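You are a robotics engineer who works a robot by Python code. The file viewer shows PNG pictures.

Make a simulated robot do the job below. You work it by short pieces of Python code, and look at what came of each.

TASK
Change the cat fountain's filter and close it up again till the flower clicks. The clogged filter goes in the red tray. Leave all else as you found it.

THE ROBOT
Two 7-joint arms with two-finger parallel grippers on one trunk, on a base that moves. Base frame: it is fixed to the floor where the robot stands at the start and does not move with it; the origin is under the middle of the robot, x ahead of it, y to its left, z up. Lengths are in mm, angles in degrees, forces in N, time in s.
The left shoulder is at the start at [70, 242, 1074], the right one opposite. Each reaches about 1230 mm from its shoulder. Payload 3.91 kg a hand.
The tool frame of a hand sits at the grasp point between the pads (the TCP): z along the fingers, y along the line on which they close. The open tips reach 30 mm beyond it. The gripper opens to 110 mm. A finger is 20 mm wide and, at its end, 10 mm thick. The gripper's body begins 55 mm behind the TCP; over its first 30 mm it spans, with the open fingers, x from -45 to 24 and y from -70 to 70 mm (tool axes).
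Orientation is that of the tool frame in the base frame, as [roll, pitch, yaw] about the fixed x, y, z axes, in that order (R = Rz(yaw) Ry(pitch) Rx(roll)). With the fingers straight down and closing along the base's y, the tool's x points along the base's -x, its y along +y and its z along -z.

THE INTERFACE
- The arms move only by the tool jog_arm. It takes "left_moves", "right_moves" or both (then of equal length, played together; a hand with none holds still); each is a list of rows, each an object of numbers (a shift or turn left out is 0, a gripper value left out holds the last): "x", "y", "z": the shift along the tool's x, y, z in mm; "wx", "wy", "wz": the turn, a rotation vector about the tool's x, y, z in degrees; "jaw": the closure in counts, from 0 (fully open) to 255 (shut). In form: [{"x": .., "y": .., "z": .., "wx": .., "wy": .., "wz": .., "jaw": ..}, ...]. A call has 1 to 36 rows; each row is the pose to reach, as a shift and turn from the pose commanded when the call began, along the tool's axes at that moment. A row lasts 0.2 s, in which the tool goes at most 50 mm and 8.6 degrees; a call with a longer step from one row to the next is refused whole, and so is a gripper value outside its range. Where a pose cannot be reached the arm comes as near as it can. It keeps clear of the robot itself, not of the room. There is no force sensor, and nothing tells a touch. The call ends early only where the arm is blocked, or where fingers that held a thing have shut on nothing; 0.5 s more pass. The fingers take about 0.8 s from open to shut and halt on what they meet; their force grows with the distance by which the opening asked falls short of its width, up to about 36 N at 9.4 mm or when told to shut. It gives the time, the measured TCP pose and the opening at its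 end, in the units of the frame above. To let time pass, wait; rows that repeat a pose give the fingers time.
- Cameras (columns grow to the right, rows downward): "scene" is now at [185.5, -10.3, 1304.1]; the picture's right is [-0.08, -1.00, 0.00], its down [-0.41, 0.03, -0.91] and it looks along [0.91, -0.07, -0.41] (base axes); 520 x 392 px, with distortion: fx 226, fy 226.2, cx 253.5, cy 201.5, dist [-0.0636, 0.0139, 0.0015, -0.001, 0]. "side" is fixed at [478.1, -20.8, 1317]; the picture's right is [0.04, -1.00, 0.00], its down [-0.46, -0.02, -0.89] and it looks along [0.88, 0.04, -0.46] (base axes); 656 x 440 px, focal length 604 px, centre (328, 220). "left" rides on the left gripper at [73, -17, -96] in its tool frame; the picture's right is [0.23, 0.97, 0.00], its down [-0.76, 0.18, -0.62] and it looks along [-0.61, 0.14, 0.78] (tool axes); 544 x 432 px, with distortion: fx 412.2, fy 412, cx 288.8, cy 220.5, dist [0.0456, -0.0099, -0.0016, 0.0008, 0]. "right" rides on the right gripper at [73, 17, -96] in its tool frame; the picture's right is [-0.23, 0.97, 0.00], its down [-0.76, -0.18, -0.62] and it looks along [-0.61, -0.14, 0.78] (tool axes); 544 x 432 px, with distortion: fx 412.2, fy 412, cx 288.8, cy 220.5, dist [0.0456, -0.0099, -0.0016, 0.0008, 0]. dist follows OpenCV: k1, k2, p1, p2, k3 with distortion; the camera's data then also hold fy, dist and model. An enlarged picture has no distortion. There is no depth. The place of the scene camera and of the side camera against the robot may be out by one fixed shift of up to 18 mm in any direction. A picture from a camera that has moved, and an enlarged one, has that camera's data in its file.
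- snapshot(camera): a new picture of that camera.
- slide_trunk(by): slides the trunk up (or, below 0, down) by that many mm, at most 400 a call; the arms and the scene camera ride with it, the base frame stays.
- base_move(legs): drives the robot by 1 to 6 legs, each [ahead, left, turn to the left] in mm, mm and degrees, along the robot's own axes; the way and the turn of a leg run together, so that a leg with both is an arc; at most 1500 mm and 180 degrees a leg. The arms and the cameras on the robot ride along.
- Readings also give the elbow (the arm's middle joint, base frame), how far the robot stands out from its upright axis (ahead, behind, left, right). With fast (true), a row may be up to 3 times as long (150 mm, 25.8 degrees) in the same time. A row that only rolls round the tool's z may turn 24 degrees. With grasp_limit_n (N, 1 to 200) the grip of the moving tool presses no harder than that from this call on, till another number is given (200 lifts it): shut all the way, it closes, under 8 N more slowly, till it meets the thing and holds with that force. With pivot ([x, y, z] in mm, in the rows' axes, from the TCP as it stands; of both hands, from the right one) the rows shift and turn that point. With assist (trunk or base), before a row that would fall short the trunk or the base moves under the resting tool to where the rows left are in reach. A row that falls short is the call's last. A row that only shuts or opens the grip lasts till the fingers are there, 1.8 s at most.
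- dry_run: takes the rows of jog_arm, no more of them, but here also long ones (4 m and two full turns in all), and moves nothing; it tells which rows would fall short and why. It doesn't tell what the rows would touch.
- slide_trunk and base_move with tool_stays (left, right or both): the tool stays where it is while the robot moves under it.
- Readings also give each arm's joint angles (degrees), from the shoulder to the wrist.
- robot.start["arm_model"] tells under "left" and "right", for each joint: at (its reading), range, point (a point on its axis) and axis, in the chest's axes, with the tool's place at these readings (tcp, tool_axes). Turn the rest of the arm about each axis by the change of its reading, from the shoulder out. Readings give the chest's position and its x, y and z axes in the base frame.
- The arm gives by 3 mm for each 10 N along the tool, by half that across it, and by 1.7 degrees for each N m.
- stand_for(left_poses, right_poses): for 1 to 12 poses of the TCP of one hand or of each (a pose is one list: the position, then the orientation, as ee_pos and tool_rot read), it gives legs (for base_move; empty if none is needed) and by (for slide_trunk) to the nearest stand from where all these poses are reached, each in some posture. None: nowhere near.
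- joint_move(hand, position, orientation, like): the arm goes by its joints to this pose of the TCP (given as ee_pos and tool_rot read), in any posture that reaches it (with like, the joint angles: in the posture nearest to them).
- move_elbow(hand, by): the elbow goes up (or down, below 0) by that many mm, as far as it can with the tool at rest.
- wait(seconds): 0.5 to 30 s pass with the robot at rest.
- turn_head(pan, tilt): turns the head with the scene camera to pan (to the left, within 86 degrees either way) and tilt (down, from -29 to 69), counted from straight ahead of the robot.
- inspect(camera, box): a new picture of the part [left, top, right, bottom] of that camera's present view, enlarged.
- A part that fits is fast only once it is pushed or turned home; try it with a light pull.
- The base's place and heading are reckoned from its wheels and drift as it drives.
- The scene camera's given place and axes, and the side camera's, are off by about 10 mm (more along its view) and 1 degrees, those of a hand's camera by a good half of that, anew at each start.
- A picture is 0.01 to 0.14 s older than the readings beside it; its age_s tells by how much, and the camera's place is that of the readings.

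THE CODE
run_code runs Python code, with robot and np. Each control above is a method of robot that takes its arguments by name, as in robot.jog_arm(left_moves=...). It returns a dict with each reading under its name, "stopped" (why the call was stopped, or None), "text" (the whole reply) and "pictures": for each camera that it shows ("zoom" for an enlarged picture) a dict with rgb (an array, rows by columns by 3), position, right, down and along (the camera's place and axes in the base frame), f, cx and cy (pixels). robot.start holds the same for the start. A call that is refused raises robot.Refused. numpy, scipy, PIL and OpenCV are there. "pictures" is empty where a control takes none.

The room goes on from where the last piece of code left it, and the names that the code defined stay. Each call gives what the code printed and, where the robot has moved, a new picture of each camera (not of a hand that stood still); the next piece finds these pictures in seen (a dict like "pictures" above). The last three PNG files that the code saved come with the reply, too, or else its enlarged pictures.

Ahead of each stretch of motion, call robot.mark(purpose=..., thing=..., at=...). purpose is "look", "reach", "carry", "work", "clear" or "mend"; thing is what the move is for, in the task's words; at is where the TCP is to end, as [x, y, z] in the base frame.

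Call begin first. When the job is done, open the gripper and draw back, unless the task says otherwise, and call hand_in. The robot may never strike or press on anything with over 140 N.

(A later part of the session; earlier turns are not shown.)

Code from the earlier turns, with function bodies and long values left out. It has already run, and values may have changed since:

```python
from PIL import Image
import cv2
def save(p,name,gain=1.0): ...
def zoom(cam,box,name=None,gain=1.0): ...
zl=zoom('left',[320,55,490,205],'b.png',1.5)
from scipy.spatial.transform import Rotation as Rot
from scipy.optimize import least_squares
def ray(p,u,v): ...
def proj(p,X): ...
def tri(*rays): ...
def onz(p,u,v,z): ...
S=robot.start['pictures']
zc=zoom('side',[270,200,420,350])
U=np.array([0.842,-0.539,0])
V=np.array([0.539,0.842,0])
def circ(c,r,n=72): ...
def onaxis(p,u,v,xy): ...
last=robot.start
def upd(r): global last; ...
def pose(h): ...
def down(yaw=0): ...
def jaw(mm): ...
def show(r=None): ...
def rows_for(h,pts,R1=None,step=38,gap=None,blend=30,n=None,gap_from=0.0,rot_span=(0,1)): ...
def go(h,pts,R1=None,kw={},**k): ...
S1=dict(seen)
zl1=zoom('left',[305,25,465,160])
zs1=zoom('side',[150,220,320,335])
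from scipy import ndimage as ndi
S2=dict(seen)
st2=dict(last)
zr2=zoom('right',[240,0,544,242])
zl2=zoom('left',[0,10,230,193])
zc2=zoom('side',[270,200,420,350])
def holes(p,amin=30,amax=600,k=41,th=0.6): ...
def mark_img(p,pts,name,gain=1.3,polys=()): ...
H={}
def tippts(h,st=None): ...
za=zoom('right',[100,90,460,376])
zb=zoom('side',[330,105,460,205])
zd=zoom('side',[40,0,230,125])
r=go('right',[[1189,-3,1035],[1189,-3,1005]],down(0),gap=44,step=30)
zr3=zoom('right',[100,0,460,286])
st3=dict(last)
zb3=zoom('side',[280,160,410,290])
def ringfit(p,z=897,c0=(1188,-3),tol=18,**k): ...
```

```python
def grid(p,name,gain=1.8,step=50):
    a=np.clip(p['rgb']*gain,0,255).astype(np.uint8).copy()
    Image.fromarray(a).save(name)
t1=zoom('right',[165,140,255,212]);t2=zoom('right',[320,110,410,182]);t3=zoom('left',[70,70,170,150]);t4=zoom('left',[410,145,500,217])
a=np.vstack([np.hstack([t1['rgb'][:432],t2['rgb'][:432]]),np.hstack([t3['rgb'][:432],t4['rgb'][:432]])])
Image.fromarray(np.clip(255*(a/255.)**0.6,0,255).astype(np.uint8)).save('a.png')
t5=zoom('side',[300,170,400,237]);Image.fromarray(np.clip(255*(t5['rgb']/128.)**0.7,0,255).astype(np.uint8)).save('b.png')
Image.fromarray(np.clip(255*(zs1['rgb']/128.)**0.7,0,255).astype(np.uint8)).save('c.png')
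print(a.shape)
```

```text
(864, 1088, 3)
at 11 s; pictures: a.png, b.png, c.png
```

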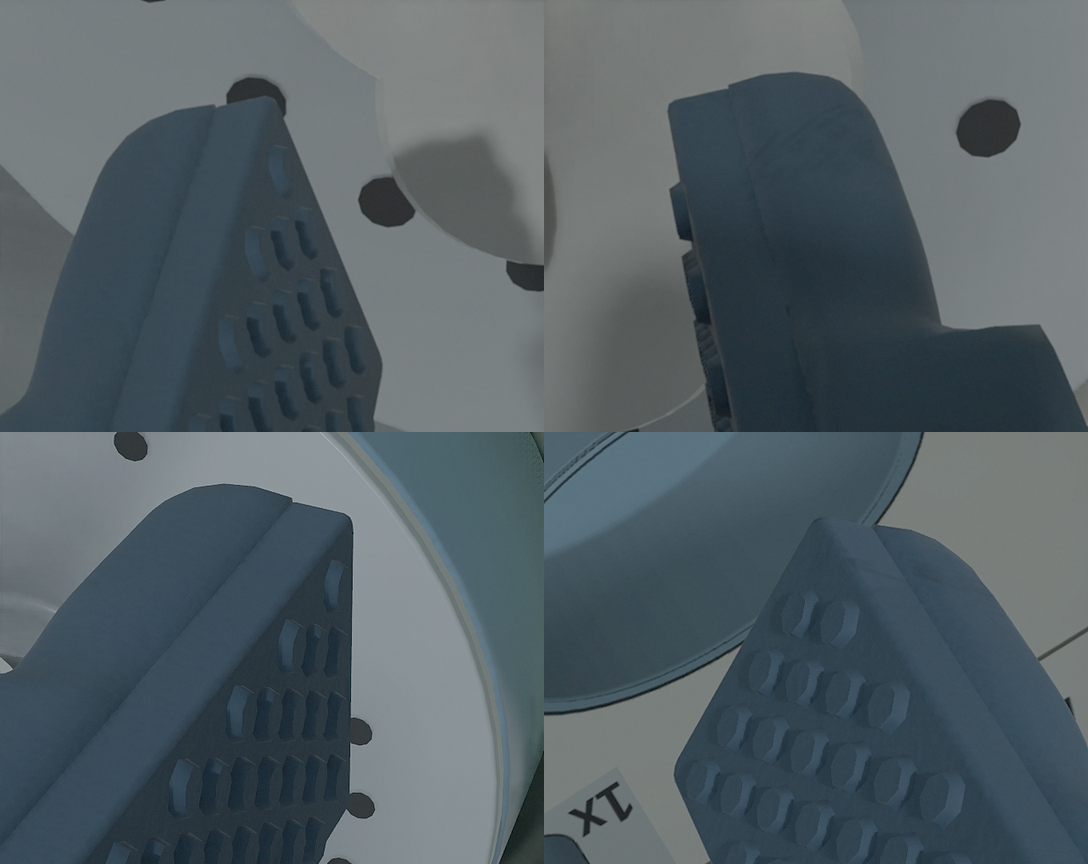

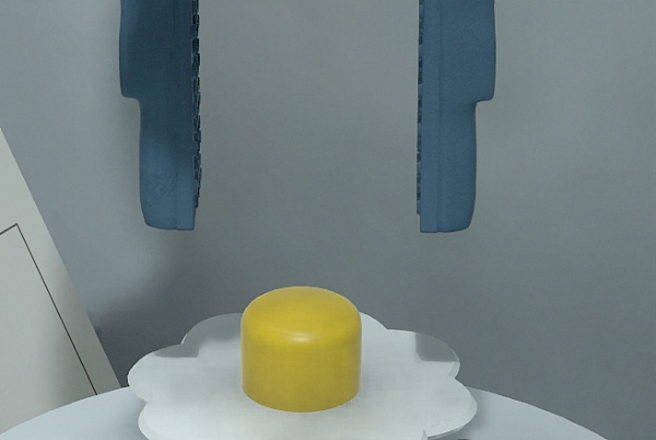

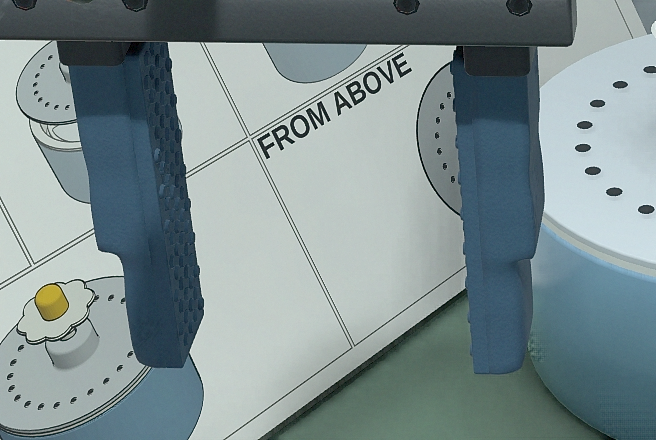

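```python
def adj(p,e):
    # e: shift (cam axes) and rotvec deg (cam axes)
    M=np.stack([p['right'],p['down'],p['along']],1);M2=M@Rot.from_rotvec(e[3:],degrees=True).as_matrix()
    q=dict(p);q['position']=p['position']+M@e[:3];q['right'],q['down'],q['along']=M2.T;return q
def stpose(st,h): return np.array(st[h+'_ee_pos']),Rot.from_euler('xyz',st[h+'_tool_rot'],degrees=True)
st0=robot.start
FO=[('right',t1,'right',st3,[(273,96,1,-1),(383,362,-1,-1)],4),('right',t2,'right',st3,[(123,100,1,1)],4),
('right',za,'right',st2,[(133,108,1,-1),(162,174,-1,-1),(401,48,1,1)],1.5),
('right',S['right'],'right',st0,[(121,175,1,-1),(146,215,-1,-1),(446,103,1,1)],1.5),
('left',t3,'left',st3,[(353,83,1,-1),(351,381,-1,-1)],4),('left',t4,'left',st3,[(274,84,1,1),(129,340,-1,1)],4),
('side',t5,'right',st3,[(194,231,1,1),(421,232,1,-1)],3),('side',zb,'right',st2,[(185,369,1,1),(423,372,1,-1)],3),
('side',zd,'left',st2,[(139,346,1,1),(169,326,-1,1),(542,348,1,-1)],4)]
for cam,p,h,st,_,_ in FO:
    if cam==h:
        P,R=stpose(st,h);print(cam,R.inv().apply(p['position']-P),1000*R.inv().apply(p['along']))
HO=[('right',zr2,ringfit(zr2)[2]),('right',zr3,ringfit(zr3)[2][:-2]),('left',zl2,ringfit(zl2,c0=(1184,6))[2]),('side',zc2,ringfit(zc2,c0=(1177,-15))[2])]
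ci=dict(right=0,left=6,side=12)
def hidx(p,h):
    P=np.array([onz(p,*q,897)[:2] for q in h]);s=least_squares(lambda c:np.linalg.norm(P-c[:2],axis=1)-c[2],[1185,-5,59]).x
    return np.round((np.degrees(np.arctan2(P[:,1]-s[1],P[:,0]-s[0]))-10)/15)
HI=[hidx(p,h) for _,p,h in HO]
def res(x):
    o=[]
    c=x[18:21];rr,ph,w,e,zt=x[21:26]
    for cam,p,h,st,obs,sg in FO:
        P,R=stpose(st,h);g=st[h+'_finger_gap']/2;q=adj(p,x[ci[cam]:ci[cam]+6])
        for u,v,sx,sy in obs: o+=list((proj(q,P+R.apply([sx*w,sy*(g+e),zt]))[0]-[u,v])/sg)
    for j,((cam,p,h),I) in enumerate(zip(HO,HI)):
        a=np.radians(ph+15*I);dn=x[26+3*j:29+3*j];X=c+dn+np.stack([rr*np.cos(a),rr*np.sin(a),0*a],1)
        o+=list(((proj(adj(p,x[ci[cam]:ci[cam]+6]),X)-h)/0.6).ravel())+list(dn/0.5)
    o+=list(x[0:3]/3.5)+list(x[3:6]/.4)+list(x[6:9]/3.5)+list(x[9:12]/.4)+list(x[12:15]/12)+list(x[15:18]/.8)
    o+=[(w-9.5)/1,(e-.8)/.4,(zt-30)/.5]
    return np.array(o)
x0=np.r_[np.zeros(18),1195,-3,890,61,10,9.5,.8,30,np.zeros(3*len(HO))]
s=least_squares(res,x0,loss='soft_l1');x=s.x;sd=np.sqrt(np.diag(np.linalg.inv(s.jac.T@s.jac)))
np.set_printoptions(precision=2)
print(x[:18].reshape(3,6));print(x[18:26],sd[18:26]);print(s.fun[:40]);print(x[26:])
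E={k:x[i:i+6] for k,i in ci.items()}
q=adj(zc,E['side'])
for n,uv in dict(knobtop=(330,50),knobL=(304,70),knobR=(357,70),petL=(252,83),petR=(410,92),hubtopL=(284,136),hubtopR=(377,136),hubbotL=(285,165),lidL=(145,172),lidR=(517,172)).items():
    print(n,onaxis(q,*uv,x[18:20]))
print('knob base front',onaxis(adj(t5,E['side']),301,412,x[18:20]-[12,0]))
print('bottom front',onaxis(q,330,418,x[18:20]-[86,0]))
```

```text
right [ 71.8  16.4 -95.8] [-607.5 -140.1  781.8]
right [ 71.8  16.4 -95.8] [-607.5 -140.1  781.8]
right [ 72.4  17.4 -94.7] [-606.8 -141.1  782.2]
right [ 72.9  18.2 -95.6] [-609.3 -141.8  780.2]
left [ 70.9 -17.1 -95.9] [-605.4  140.7  783.5]
left [ 70.9 -17.1 -95.9] [-605.4  140.7  783.5]
[[ 3.36 -1.24 -0.77 -0.02 -0.35  0.43]
 [-2.99  3.72 -3.24 -0.13  0.31 -0.6 ]
 [-4.57 -5.21 -7.07 -0.2  -0.67  0.35]]
[1197.42   -1.09  886.87   61.91   10.08    9.82    0.86   30.09] [0.93 0.45 1.21 0.17 0.14 0.15 0.21 0.5 ]
[ 1.02 -3.11  1.25 -1.59  0.96 -2.24 -1.35  1.71 -0.26  2.42 -1.84  2.42 -1.01  0.49 -1.01  1.79 -3.26  1.24  0.09  0.66 -0.4  -0.88  0.28 -0.24
  0.05  0.49 -1.    0.94 -0.82  1.28 -0.04 -0.68 -0.05 -0.97  0.88 -0.11  0.51 -0.18  1.02 -0.18]
[-0.23 -0.04  0.16  0.22 -0.28 -0.14 -0.05  0.11  0.16  0.06  0.19 -0.17]
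knobtop [1197.41   -0.81  946.84]
knobL [1196.95   11.19  936.45]
knobR [1197.47  -13.32  936.55]
petL [1194.81   35.29  930.39]
petR [1196.31  -38.02  925.96]
hubtopL [1196.29   20.76  901.28]
hubtopR [1197.21  -23.09  901.52]
hubbotL [1196.32   20.43  885.27]
lidL [1184.86   86.05  887.15]
lidR [1188.52  -88.83  888.23]
knob base front [1185.42   -1.39  929.2 ]
bottom front [1111.46   -3.18  802.71]
at 11 s; pictures: none, as the robot has not moved
```

```python
print(S2['left']['position'],t3['position'],S2['left']['along']*1000,t3['along']*1000)
print(S['left']['position'],S1['left']['position'])
robot.mark(purpose='reach',thing='flower',at=[1197,-1,962])
r=go('right',[[1197.2,-1.1,985],[1197.2,-1.1,962]],down(0),step=16);show(r)
st4=dict(last)
zr4=zoom('right',[100,0,460,286],'a.png',1.4)
zb4=zoom('side',[295,190,405,264],'b.png',2.2)
```

```text
[ 958.6  174.6 1286.6] [ 959.2  174.6 1285.7] [ 606.2  138.7 -783.1] [ 605.6  139.6 -783.5]
[ 716.2  304.1 1186.9] [ 716.8  305.2 1285.3]
stopped: None t 12.7
left [1030.3, 191.5, 1189.7] [180.0, 0.0, 179.9] gap 110.4 elbow [695.2, 499.3, 1169.5] q [87.0, 49.2, -61.8, 98.0, -88.9, 115.7, -131.6]
right [1198.8, -1.8, 961.7] [180.0, 0.0, -179.7] gap 43.5 elbow [853.6, -380.6, 1153.7] q [87.7, 4.5, -86.6, 57.5, -94.0, 90.9, -127.7]
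base [247.2, -129.8, -0.2] chest [255.5, -123.6, 1172.6]
at 13 s; pictures: scene, right, side, a.png, b.png
```

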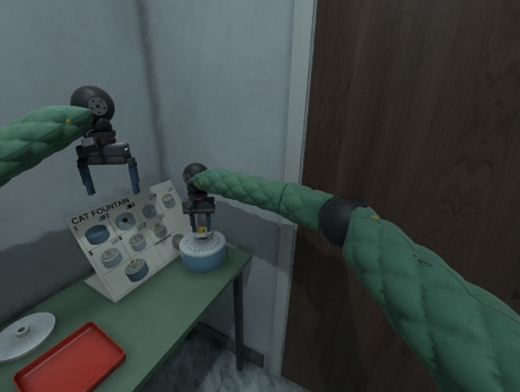

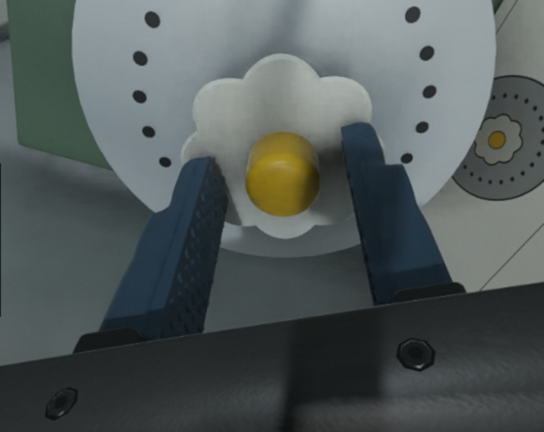

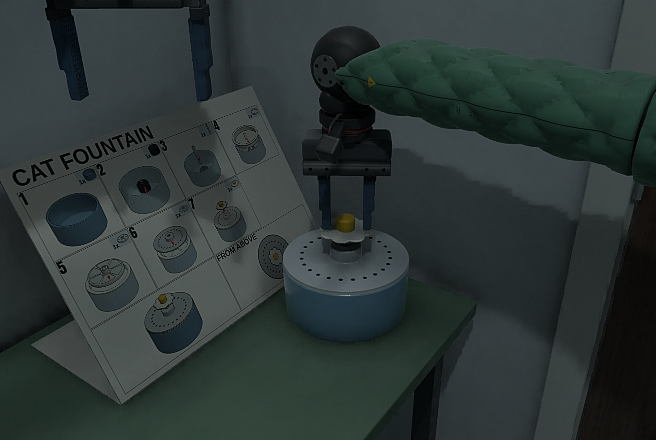

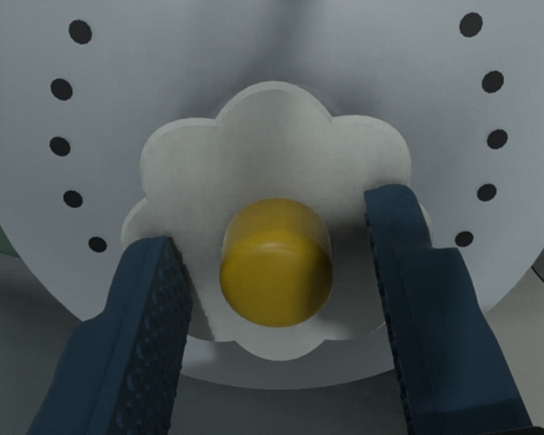

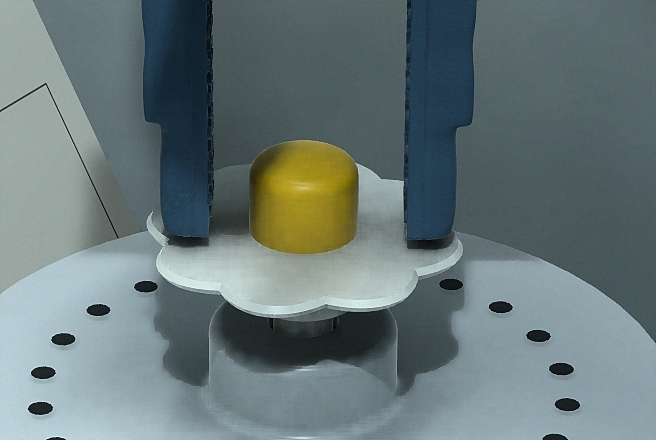

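```python
def rel(h,ds,gap=None,kw={}):
    # world-axis shifts from the commanded pose
    _,R=pose(h);rows=[]
    for d in ds:
        t=R.inv().apply(d);row=dict(x=float(t[0]),y=float(t[1]),z=float(t[2]))
        if gap is not None: row['jaw']=round(jaw(gap))
        rows.append(row)
    r=upd(robot.jog_arm(**{h+'_moves':rows},**kw))
    if r['stopped']: print('STOPPED',r['text'])
    return r
r=rel('right',[[-0.8,1.0,0]]*2,gap=0);show(r);stFlower=dict(last)
zr5=zoom('right',[100,0,460,286]);zc5=zoom('side',[270,200,420,350],'a.png',2.0);zb5=zoom('side',[295,190,405,264])
robot.mark(purpose='work',thing='flower',at=[1198,-1,974])
r=rel('right',[[0,0,z] for z in(2,5,8,11)]);show(r)
zc6=zoom('side',[270,200,420,350],'b.png',2.0)
```

```text
stopped: None t 13.5
left [1030.4, 191.7, 1189.6] [180.0, 0.0, 179.9] gap 110.4 elbow [695.2, 499.3, 1169.5] q [87.0, 49.2, -61.8, 98.0, -88.9, 115.7, -131.6]
right [1197.8, -1.7, 963.2] [179.5, -0.2, -179.6] gap 23.0 elbow [854.5, -378.4, 1154.0] q [87.6, 4.6, -86.4, 57.6, -93.8, 90.8, -127.7]
base [247.2, -129.9, -0.2] chest [255.4, -123.6, 1172.6]
stopped: None t 14.7
left [1030.6, 191.8, 1189.4] [180.0, 0.0, 179.9] gap 110.4 elbow [695.2, 499.3, 1169.5] q [87.0, 49.2, -61.8, 98.0, -88.9, 115.7, -131.6]
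right [1198.2, -1.4, 972.9] [179.6, -0.1, -179.7] gap 24.0 elbow [852.4, -380.5, 1158.4] q [88.2, 4.6, -86.2, 57.6, -93.6, 91.3, -127.6]
base [247.2, -129.8, -0.2] chest [255.6, -123.4, 1172.6]
at 15 s; pictures: scene, right, side, a.png, b.png
```

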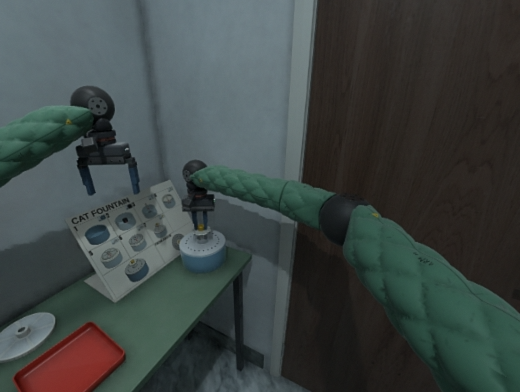

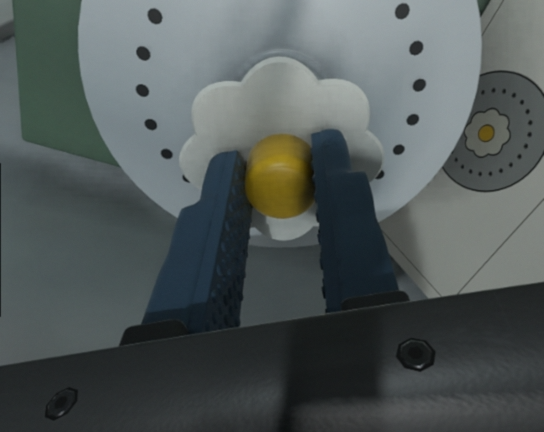

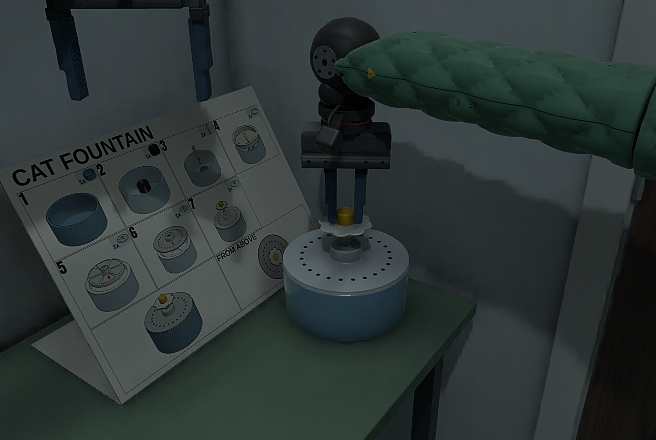

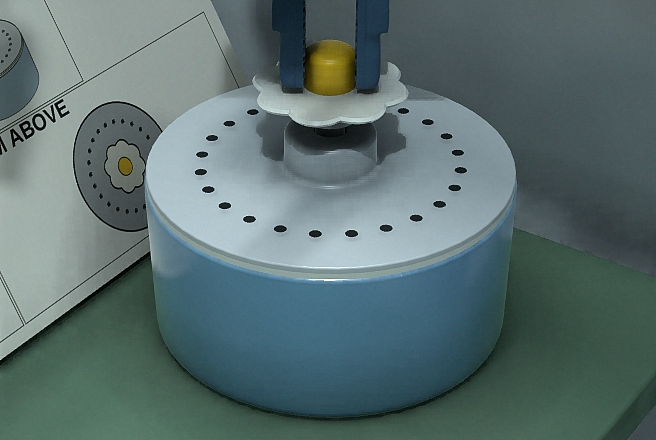

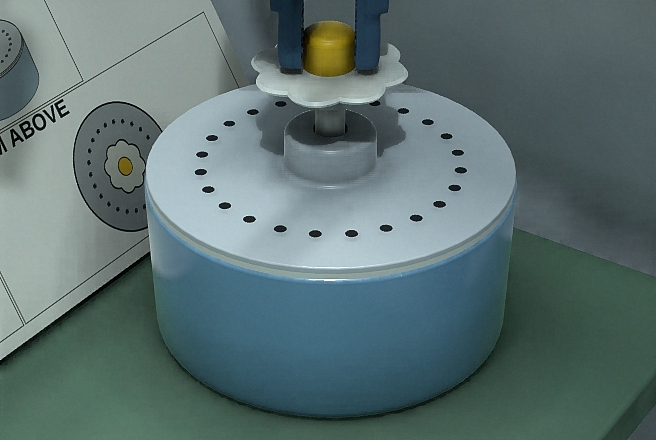

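```python
robot.mark(purpose='carry',thing='flower',at=[1050,-215,1060])
r=rel('right',[[0,0,z] for z in(6,16,28,37,41)]);show(r);st7=dict(last)
zb7=zoom('side',[290,170,400,270],'a.png',2.2)
zr7=zoom('right',[100,0,460,286],'b.png',1.4)
```

```text
stopped: None t 16.2
left [1030.5, 191.7, 1189.6] [180.0, 0.0, 179.9] gap 110.4 elbow [695.2, 499.3, 1169.5] q [87.0, 49.2, -61.8, 98.0, -88.9, 115.7, -131.6]
right [1198.8, -1.0, 1013.5] [179.6, -0.1, -179.7] gap 23.1 elbow [855.3, -377.5, 1182.3] q [90.4, 4.5, -85.2, 57.3, -92.3, 93.4, -127.7]
base [247.2, -129.8, -0.2] chest [255.5, -123.5, 1172.6]
at 16 s; pictures: scene, right, side, a.png, b.png
```

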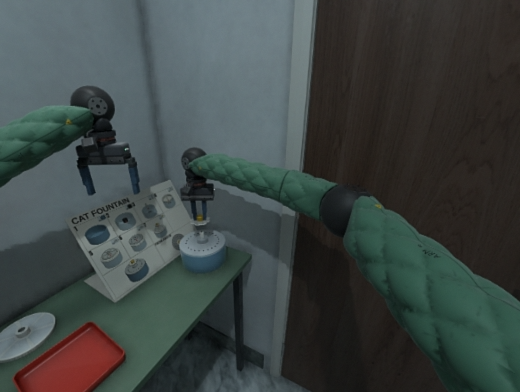

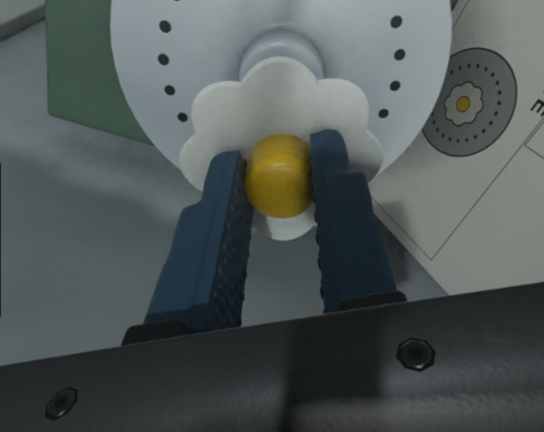

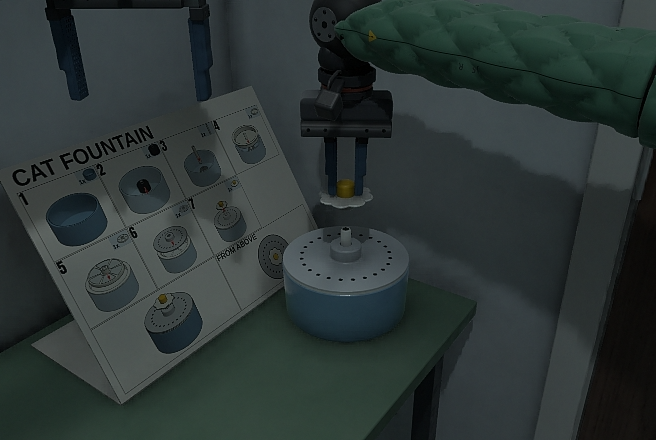

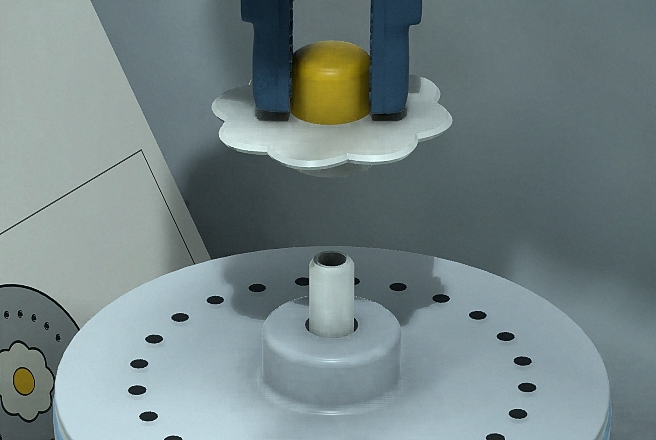

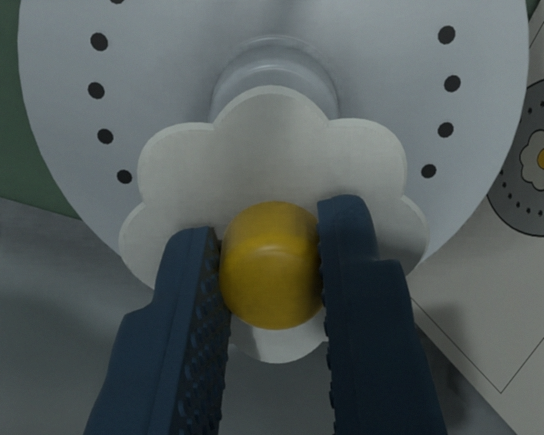

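```python
AX=np.array([1197.4,-1.1])
q=adj(zb7,E['side'])
for n,uv in dict(pipetop=(331,259),pipeL=(308.5,280),pipeR=(354,280),holeL=(305,325),holeR=(358,325)).items(): print(n,onaxis(q,*uv,AX))
robot.mark(purpose='reach',thing='fountain lid',at=[1197,-1,920])
rr=rows_for('right',[[1055,-210,1050]],n=9);rr+= [rr[-1]]*3
rl=rows_for('left',[[1197,-1,1040],[1197,-1,975]],down(0),n=12,gap=64,blend=50)
r=upd(robot.jog_arm(left_moves=rl,right_moves=rr));show(r);st8=dict(last)
zl8=zoom('left',[100,0,500,318],'a.png',1.5)
zb8=zoom('side',[280,170,410,290],'b.png',2.2)
print(ringfit(adj(zl8,E['left']),z=886.9,c0=AX)[:2])
```

```text
pipetop [1197.39   -0.84  928.64]
pipeL [1197.17    6.13  921.2 ]
pipeR [1197.48   -8.02  921.26]
holeL [1197.13    7.25  905.02]
holeR [1197.48   -9.38  905.1 ]
stopped: None t 19.8
left [1197.9, -2.8, 976.8] [-179.9, -0.1, 179.9] gap 63.4 elbow [812.4, 328.6, 1154.1] q [87.8, 27.6, -85.5, 73.2, -93.1, 92.5, -134.5]
right [1053.0, -208.7, 1050.7] [179.5, -0.1, -179.7] gap 23.1 elbow [785.1, -634.3, 1183.1] q [90.7, 32.7, -82.5, 96.3, -88.8, 97.1, -116.8]
base [247.2, -129.8, -0.2] chest [256.8, -129.5, 1170.7]
(array([1198.43,   -2.18,   61.86]), array([-0.03, -0.01, -0.  ,  0.01,  0.04,  0.02, -0.  ,  0.01, -0.02, -0.01,  0.02, -0.04,  0.02, -0.  ]))
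at 20 s; pictures: scene, right, left, side, a.png, b.png
```

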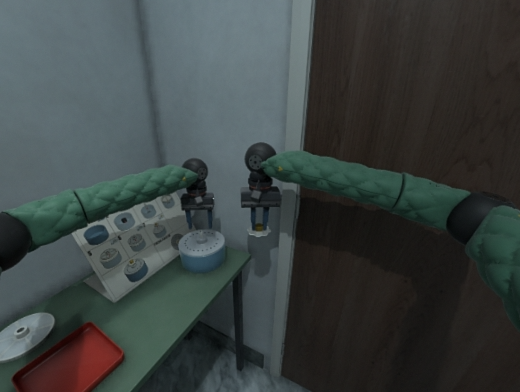

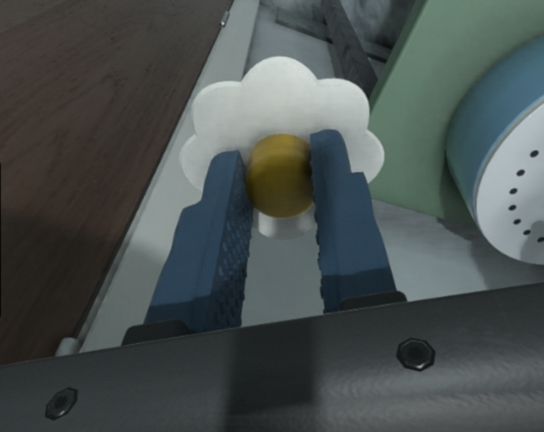

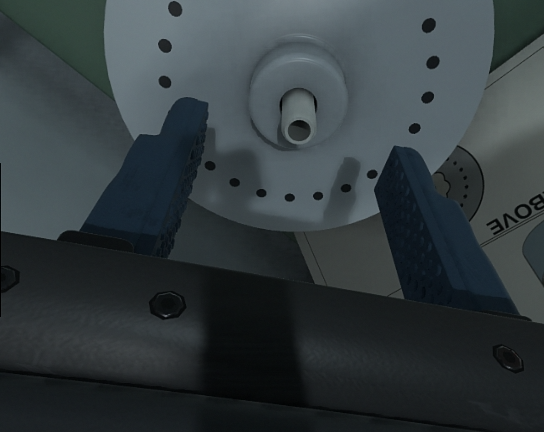

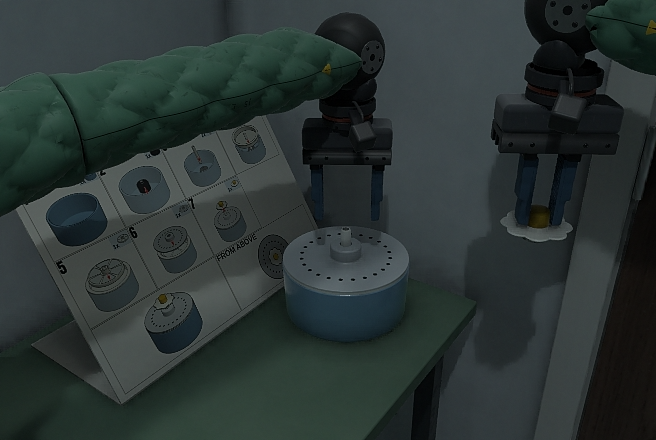

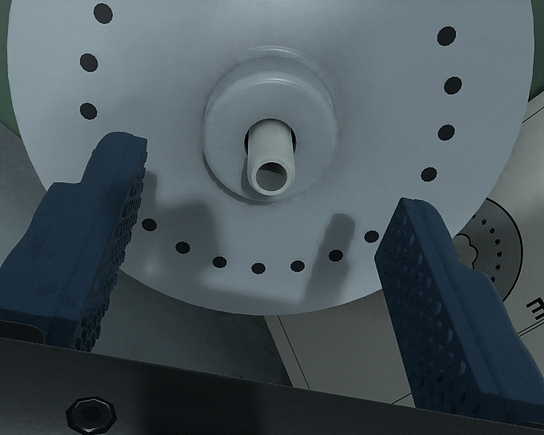

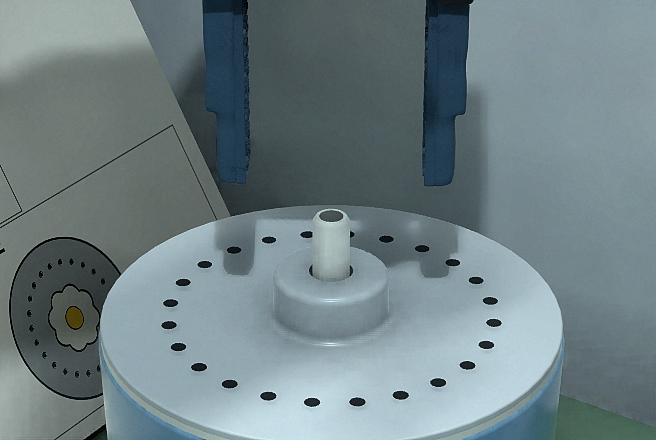

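```python
def ease(d,n):
    w=np.minimum(1,np.minimum(np.arange(1,n+1)/2.2,np.arange(n,0,-1)/2.8));f=np.cumsum(w)/w.sum()
    return [np.array(d,float)*t for t in f]
r=rel('left',ease([0.2,1.3,-56],5));show(r)
zl9=zoom('left',[100,0,500,318]);print(ringfit(adj(zl9,E['left']),z=886.9,c0=AX)[:2])
zb9a=zoom('side',[280,190,410,290],'c.png',2.2)
r=rel('left',[[0,0,0]],gap=0);show(r);stLid=dict(last)
zl9=zoom('left',[100,0,500,318],'a.png',1.5)
zb9=zoom('side',[280,190,410,290],'b.png',2.2)
print(ringfit(adj(zl9,E['left']),z=886.9,c0=AX)[:2])
```

```text
stopped: None t 21.4
left [1197.4, -3.0, 920.3] [-179.9, -0.4, 179.9] gap 63.4 elbow [809.4, 329.5, 1128.5] q [84.8, 27.5, -86.6, 72.8, -94.9, 89.2, -134.8]
right [1053.5, -208.9, 1050.4] [179.5, -0.1, -179.7] gap 23.1 elbow [785.1, -634.3, 1183.1] q [90.7, 32.7, -82.5, 96.2, -88.8, 97.1, -116.9]
base [247.2, -129.8, -0.2] chest [256.9, -129.5, 1170.7]
(array([1196.92,   -1.52,   61.41]), array([-0.55, -0.04,  0.01, -0.01,  0.03,  0.02,  0.16,  0.04,  0.19, -0.03, -0.69,  0.02,  0.  , -0.01, -0.07,  0.01]))
stopped: None t 22.5
left [1197.0, -2.9, 920.8] [-179.7, 0.0, 179.8] gap 44.3 elbow [806.5, 330.9, 1129.2] q [84.8, 27.6, -86.6, 73.0, -95.1, 89.0, -134.7]
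right [1053.5, -208.9, 1050.4] [179.5, -0.1, -179.7] gap 23.1 elbow [785.1, -634.3, 1183.1] q [90.7, 32.7, -82.6, 96.2, -88.8, 97.1, -116.9]
base [247.2, -129.8, -0.2] chest [256.6, -129.5, 1170.7]
(array([1197.41,   -1.69,   61.57]), array([-0.02, -0.05,  0.  ,  0.01,  0.02,  0.01,  0.04,  0.04,  0.01, -0.03, -0.05,  0.09, -0.01, -0.04]))
at 23 s; pictures: scene, left, side, c.png, a.png, b.png
```

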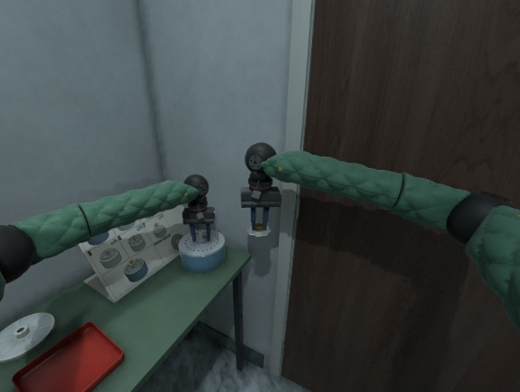

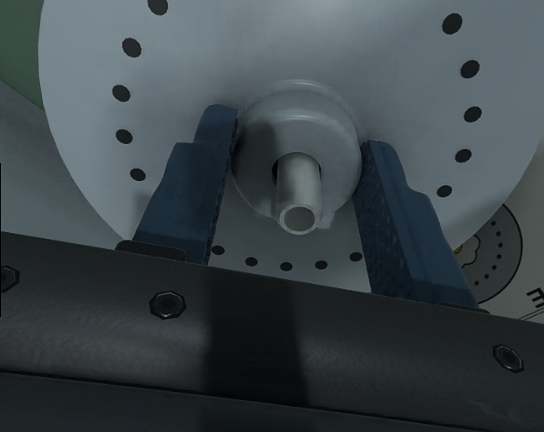

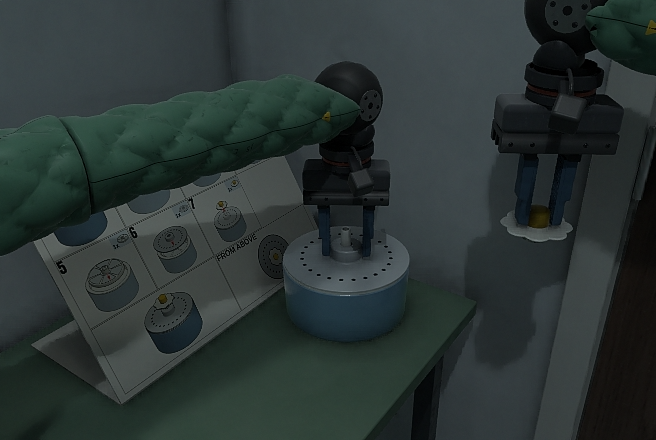

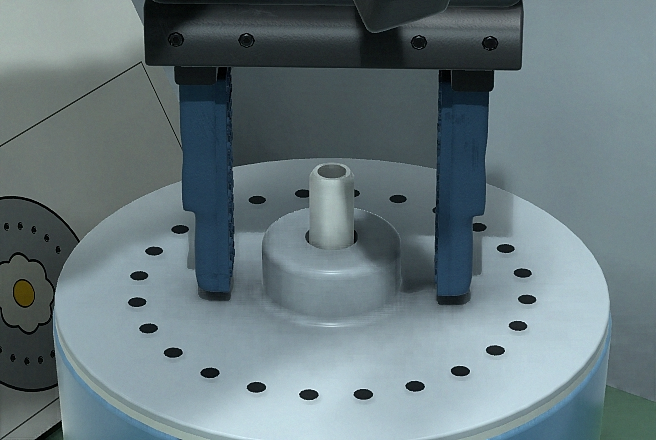

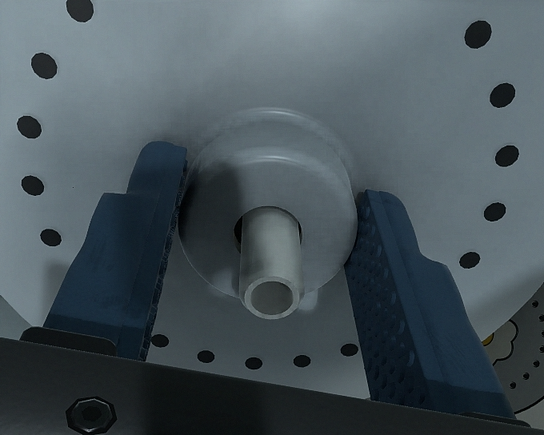

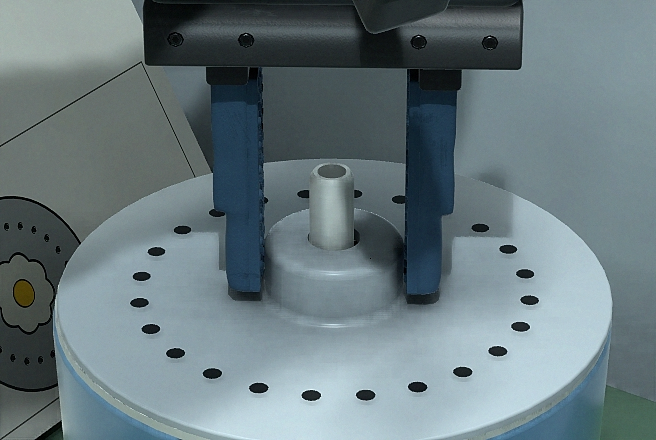

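```python
robot.mark(purpose='carry',thing='fountain lid',at=[990,100,838])
r=rel('left',[[0,0.8,z] for z in(4,14,28,44,60,72,77)]);show(r)
zb10=zoom('side',[260,170,440,350],'a.png',2.2)
q=adj(seen['side'],E['side'])
for n,uv in dict(tFR=(477,302),tF=(365,439),cardFL=(122,404),cardF=(284,291)).items():
    P=onz(q,*uv,803);print(n,P,P@U,P@V)
q=adj(S1['left'],E['left'])
for n,uv,z in (('cardFL',(207,139),803),('tray',(240,87),823)):
    P=onz(q,*uv,z);print(n,P,P@U,P@V)
print(tri(ray(adj(zl,E['left']),272,264),ray(adj(zl1,E['left']),273.5,257.5)))
print(AX@U[:2],AX@V[:2])
```

```text
stopped: None t 24.3
left [1196.5, 0.4, 997.6] [-179.7, -0.1, 179.8] gap 44.3 elbow [811.5, 333.7, 1164.9] q [88.8, 27.8, -84.8, 73.5, -92.6, 93.6, -134.4]
right [1054.2, -207.8, 1050.1] [179.5, -0.1, -179.7] gap 23.1 elbow [785.1, -634.3, 1183.1] q [90.7, 32.7, -82.5, 96.2, -88.8, 97.1, -116.9]
base [247.2, -129.8, -0.2] chest [256.9, -129.5, 1170.7]
tFR [1209.53 -193.07  803.  ] 1122.4920585603786 489.37495961961986
tF [948.38 -28.07 803.  ] 813.6672719675344 487.5397317642083
cardFL [989.66 257.58 803.  ] 694.4626587243628 750.3072992592608
cardF [1228.31   92.88  803.  ] 984.1725904672826 740.2595354417404
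cardFL [988.98 258.59 803.  ] 693.3399717210642 750.7883556490607
tray [903.1  289.54 823.  ] 604.3497352293036 730.5700660326066
(array([882.45, 458.13, 827.49]), array([0.3, 0.3]))
1008.8037 644.4724000000001
at 24 s; pictures: scene, left, side, a.png
```

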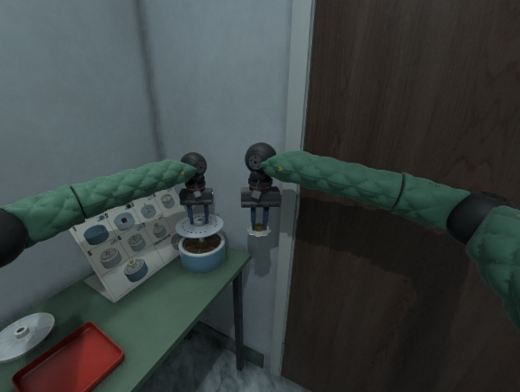

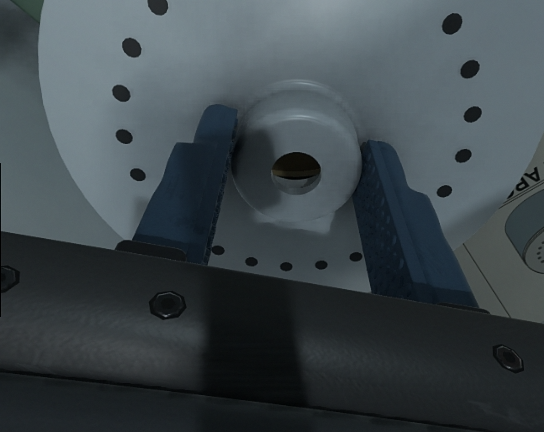

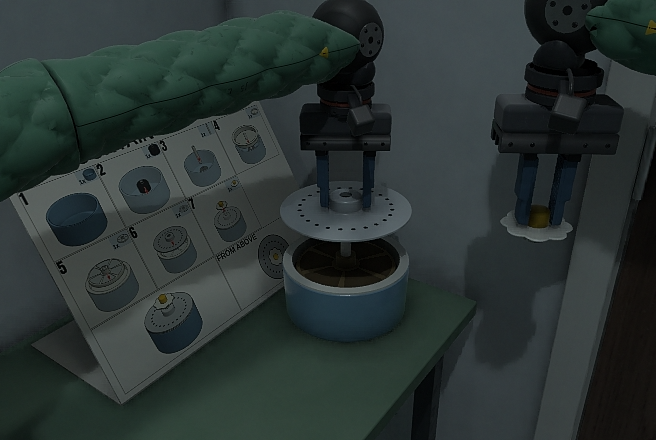

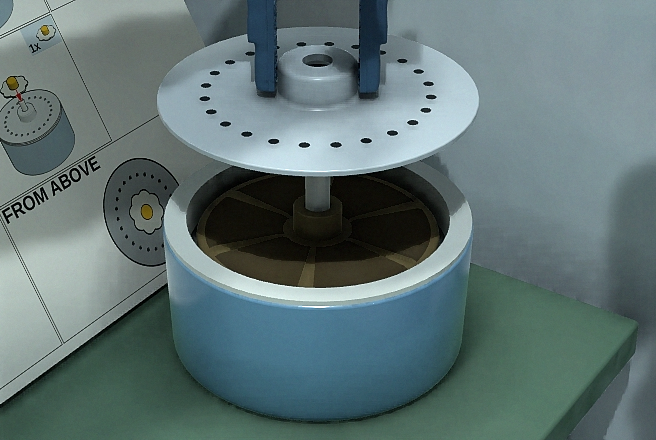

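```python
r=go('left',[[984,100,985],[984,100,858]],step=36,blend=60)
p,_=pose('left');r=rel('left',ease([0,0,840-p[2]],3));show(r)
zb11=zoom('side',[150,300,380,440],'a.png',2.2)
zc11=zoom('side',[275,210,420,310],'b.png',2.6)
print(ringfit(adj(zb11,E['side']),z=806.5,c0=(984,100))[:2])
```

```text
stopped: None t 28.6
left [984.7, 98.6, 844.7] [-179.7, -0.1, 179.7] gap 44.3 elbow [679.5, 503.7, 1095.7] q [77.5, 50.0, -88.3, 107.7, -100.4, 84.6, -121.9]
right [1053.4, -206.7, 1051.8] [179.6, -0.1, -179.7] gap 23.1 elbow [783.7, -633.8, 1182.7] q [90.6, 32.7, -82.6, 96.0, -88.9, 97.0, -117.1]
base [247.2, -129.8, -0.2] chest [253.8, -127.6, 1171.8]
(array([987.3 ,  99.64,  62.31]), array([-0.03, -0.04,  0.02, -0.06,  0.98,  0.02, -0.02,  0.  ,  0.03,  0.05,  0.03,  0.02, -0.05, -0.02, -0.03]))
at 29 s; pictures: scene, left, side, a.png, b.png
```

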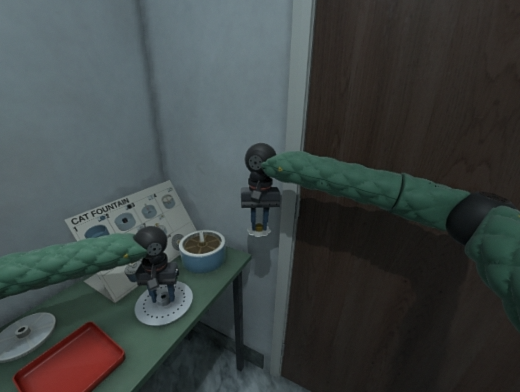

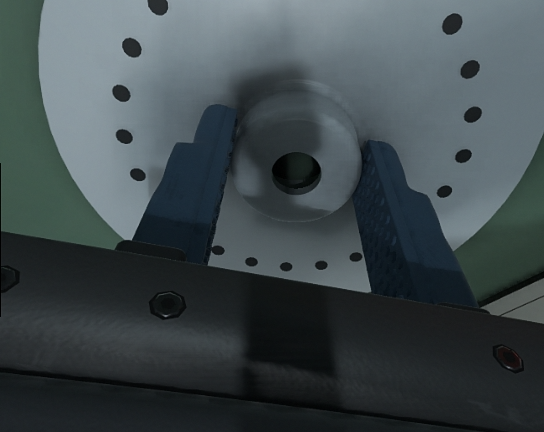

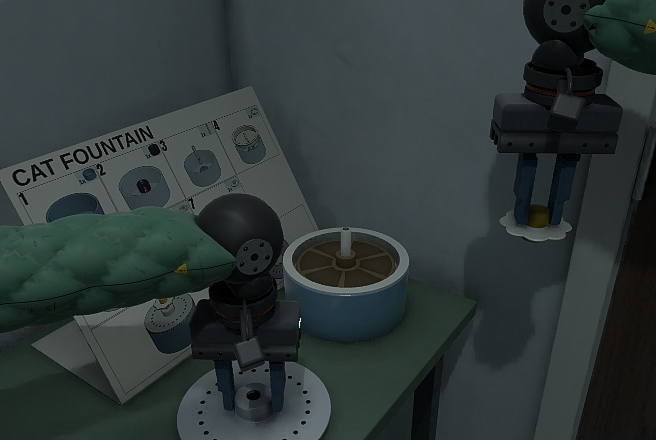

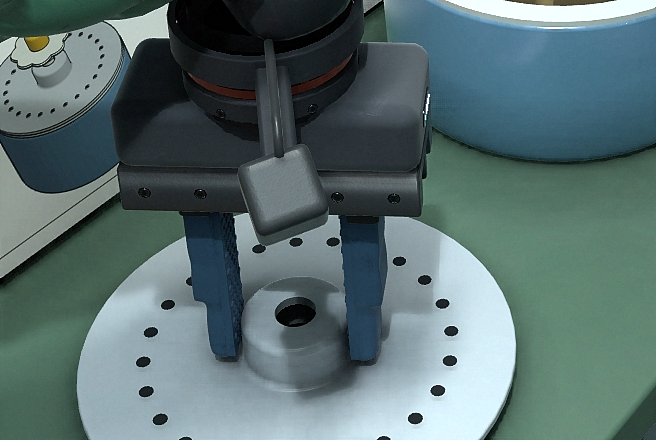

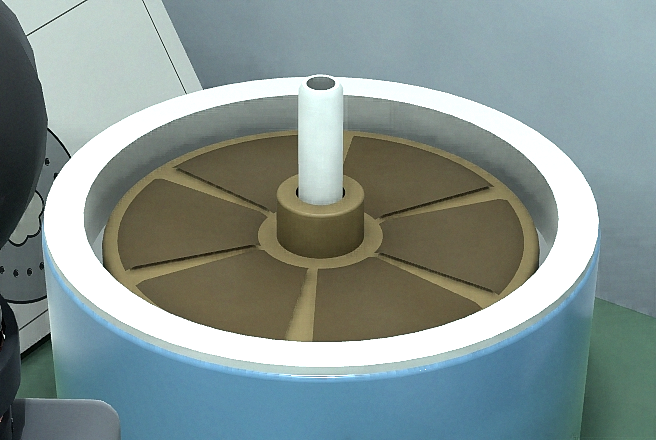

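```python
q=adj(zc11,E['side'])
for n,uv in dict(pipetop=(321,83),hubL=(276.5,194),hubR=(365,194),baseL=(258,237),baseR=(383,237),rimL=(43,215)).items(): print(n,onaxis(q,*uv,AX))
print('hub base front',onaxis(q,321,258,AX-[15,0]),'hub top front',onaxis(q,321,215,AX-[15,0]))
stLidT=dict(last);zlLidT=zoom('left',[100,0,500,318])
robot.mark(purpose='clear',thing='fountain lid',at=[985,99,900])
r=rel('left',[[0,0,3],[0,0,3]],gap=62);show(r);stLidT2=dict(last)
zlLidT2=zoom('left',[100,0,500,318],'c.png',1.5)
robot.mark(purpose='reach',thing='clogged filter',at=[1197,-1,905])
p,_=pose('left')
r=go('left',[[p[0],p[1],1000],[1197.3,-1.3,1000],[1197.3,-1.3,950]],down(0),step=38,blend=50,gap=52,gap_from=0.3);show(r)
zl12=zoom('left',[100,0,500,318],'a.png',1.8)
zb12=zoom('side',[280,190,410,290],'b.png',2.2)
```

```text
pipetop [1197.4    -1.15  928.64]
hubL [1196.84   12.82  888.61]
hubR [1197.42  -15.2   888.77]
baseL [1196.43   18.81  872.7 ]
baseR [1197.27  -21.11  872.96]
rimL [1184.87   85.93  886.76]
hub base front [1182.41   -1.65  874.1 ] hub top front [1182.41   -1.61  889.94]
stopped: None t 29.5
left [984.3, 99.8, 843.4] [179.8, -0.1, 179.7] gap 62.4 elbow [682.4, 500.1, 1095.1] q [77.6, 49.9, -88.4, 107.8, -100.7, 84.8, -121.7]
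right [1052.8, -207.0, 1051.7] [179.6, -0.1, -179.7] gap 23.1 elbow [783.7, -633.8, 1182.7] q [90.6, 32.7, -82.6, 96.0, -88.9, 97.0, -117.0]
base [247.2, -129.8, -0.2] chest [254.2, -128.4, 1172.8]
stopped: None t 33.0
left [1195.9, 0.4, 948.3] [-179.9, 0.0, -179.8] gap 52.3 elbow [806.1, 332.0, 1141.8] q [86.8, 28.0, -86.4, 73.7, -93.9, 90.7, -133.9]
right [1054.0, -207.9, 1051.7] [179.5, -0.1, -179.7] gap 23.1 elbow [783.1, -634.6, 1179.7] q [90.9, 32.7, -82.4, 96.1, -88.6, 97.3, -116.9]
base [247.2, -129.9, -0.2] chest [254.8, -129.1, 1167.3]
at 33 s; pictures: scene, left, side, c.png, a.png, b.png
```

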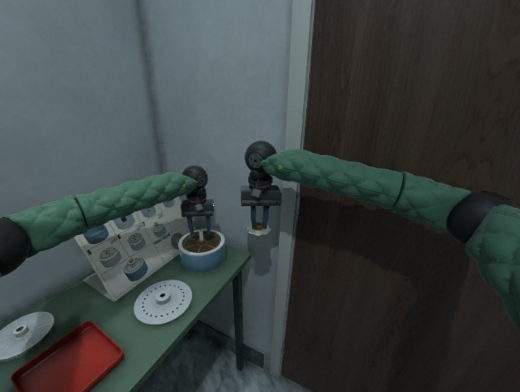

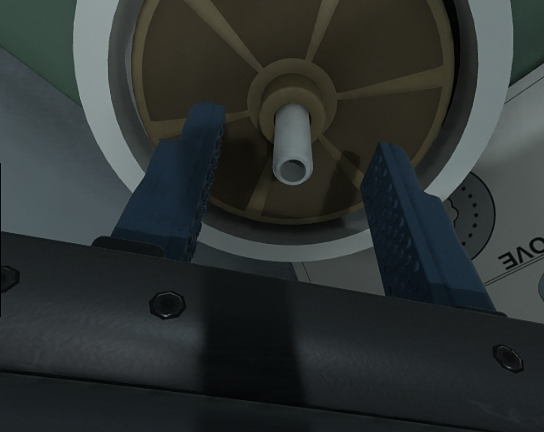

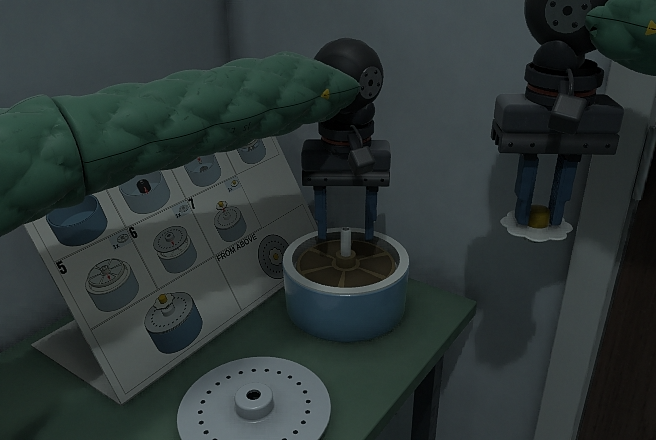

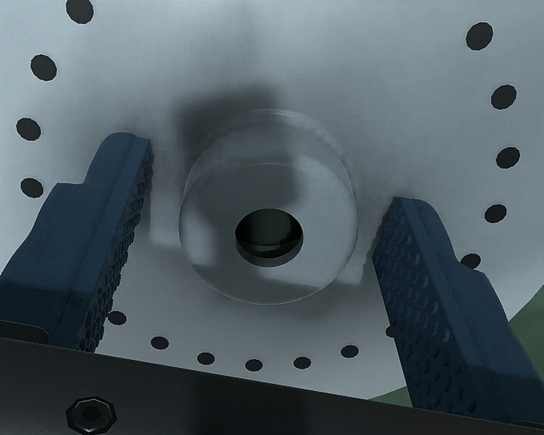

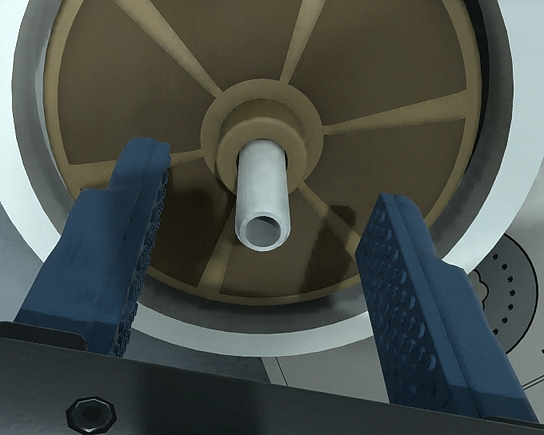

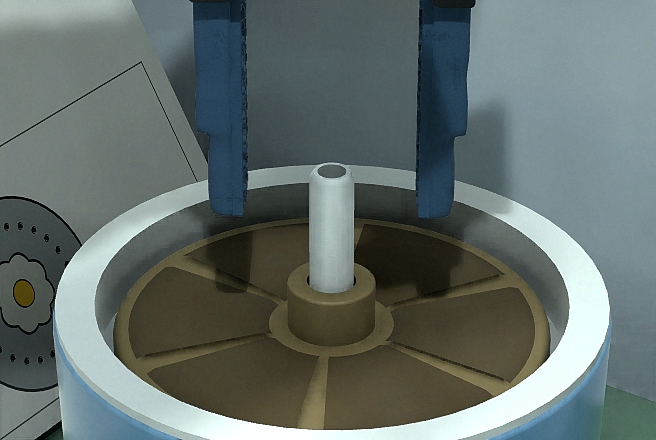

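```python
def camtcp(p,h):
    # TCP pose as implied by the camera's given pose
    sgn=-1 if h=='left' else 1
    al=np.array([-.6068,-sgn*.1412,.7822]);ri=np.array([-sgn*.2268,.9739,0]);al/=np.linalg.norm(al);ri-=al*(al@ri);ri/=np.linalg.norm(ri);dn=np.cross(al,ri)
    R=Rot.from_matrix(np.stack([p['right'],p['down'],p['along']],1)@np.stack([ri,dn,al],0))
    return p['position']-R.apply([72.6,17*sgn,-95.7]),R
T,R=camtcp(zl12,'left');P=onz(adj(zl12,E['left']),262,230,928.6);print(T,P,P-T)
T9,R=camtcp(zl9,'left');P9=onz(adj(zl9,E['left']),269.5,297,928.6);print(T9,P9,P9-T9)
r=rel('left',ease([np.clip((P-T)[0],-1.5,1.5),-0.2,-42],4));show(r)
zb13=zoom('side',[280,190,410,290],'c.png',2.2)
r=rel('left',[[0,0,0]],gap=0);show(r);stFil=dict(last)
zl13=zoom('left',[100,0,500,318],'a.png',1.8)
zb13=zoom('side',[280,190,410,290],'b.png',2.2)
zt=zoom('scene',[0,290,140,392])
```

```text
[1195.32   -0.52  948.64] [1196.19   -1.71  928.6 ] [  0.87  -1.19 -20.04]
[1198.05   -1.31  921.01] [1197.86   -1.23  928.6 ] [-0.19  0.08  7.59]
stopped: None t 34.4
left [1198.7, -2.3, 907.8] [-179.9, 0.0, -179.8] gap 52.3 elbow [809.7, 329.2, 1123.0] q [84.6, 27.5, -87.2, 72.7, -95.2, 88.3, -134.3]
right [1053.9, -207.8, 1051.8] [179.5, -0.1, -179.7] gap 23.1 elbow [783.1, -634.6, 1179.7] q [91.0, 32.7, -82.4, 96.2, -88.6, 97.3, -116.9]
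base [247.2, -129.8, -0.2] chest [254.8, -129.0, 1167.3]
stopped: None t 35.5
left [1199.7, -1.3, 909.0] [-179.9, -0.1, -179.8] gap 26.5 elbow [807.3, 323.1, 1123.2] q [84.6, 27.4, -87.2, 72.5, -95.1, 88.5, -134.5]
right [1054.0, -207.9, 1051.7] [179.5, -0.1, -179.7] gap 23.1 elbow [783.1, -634.6, 1179.7] q [91.0, 32.7, -82.4, 96.2, -88.6, 97.3, -116.9]
base [247.2, -129.8, -0.2] chest [254.9, -129.1, 1167.3]
at 36 s; pictures: scene, left, side, c.png, a.png, b.png
```

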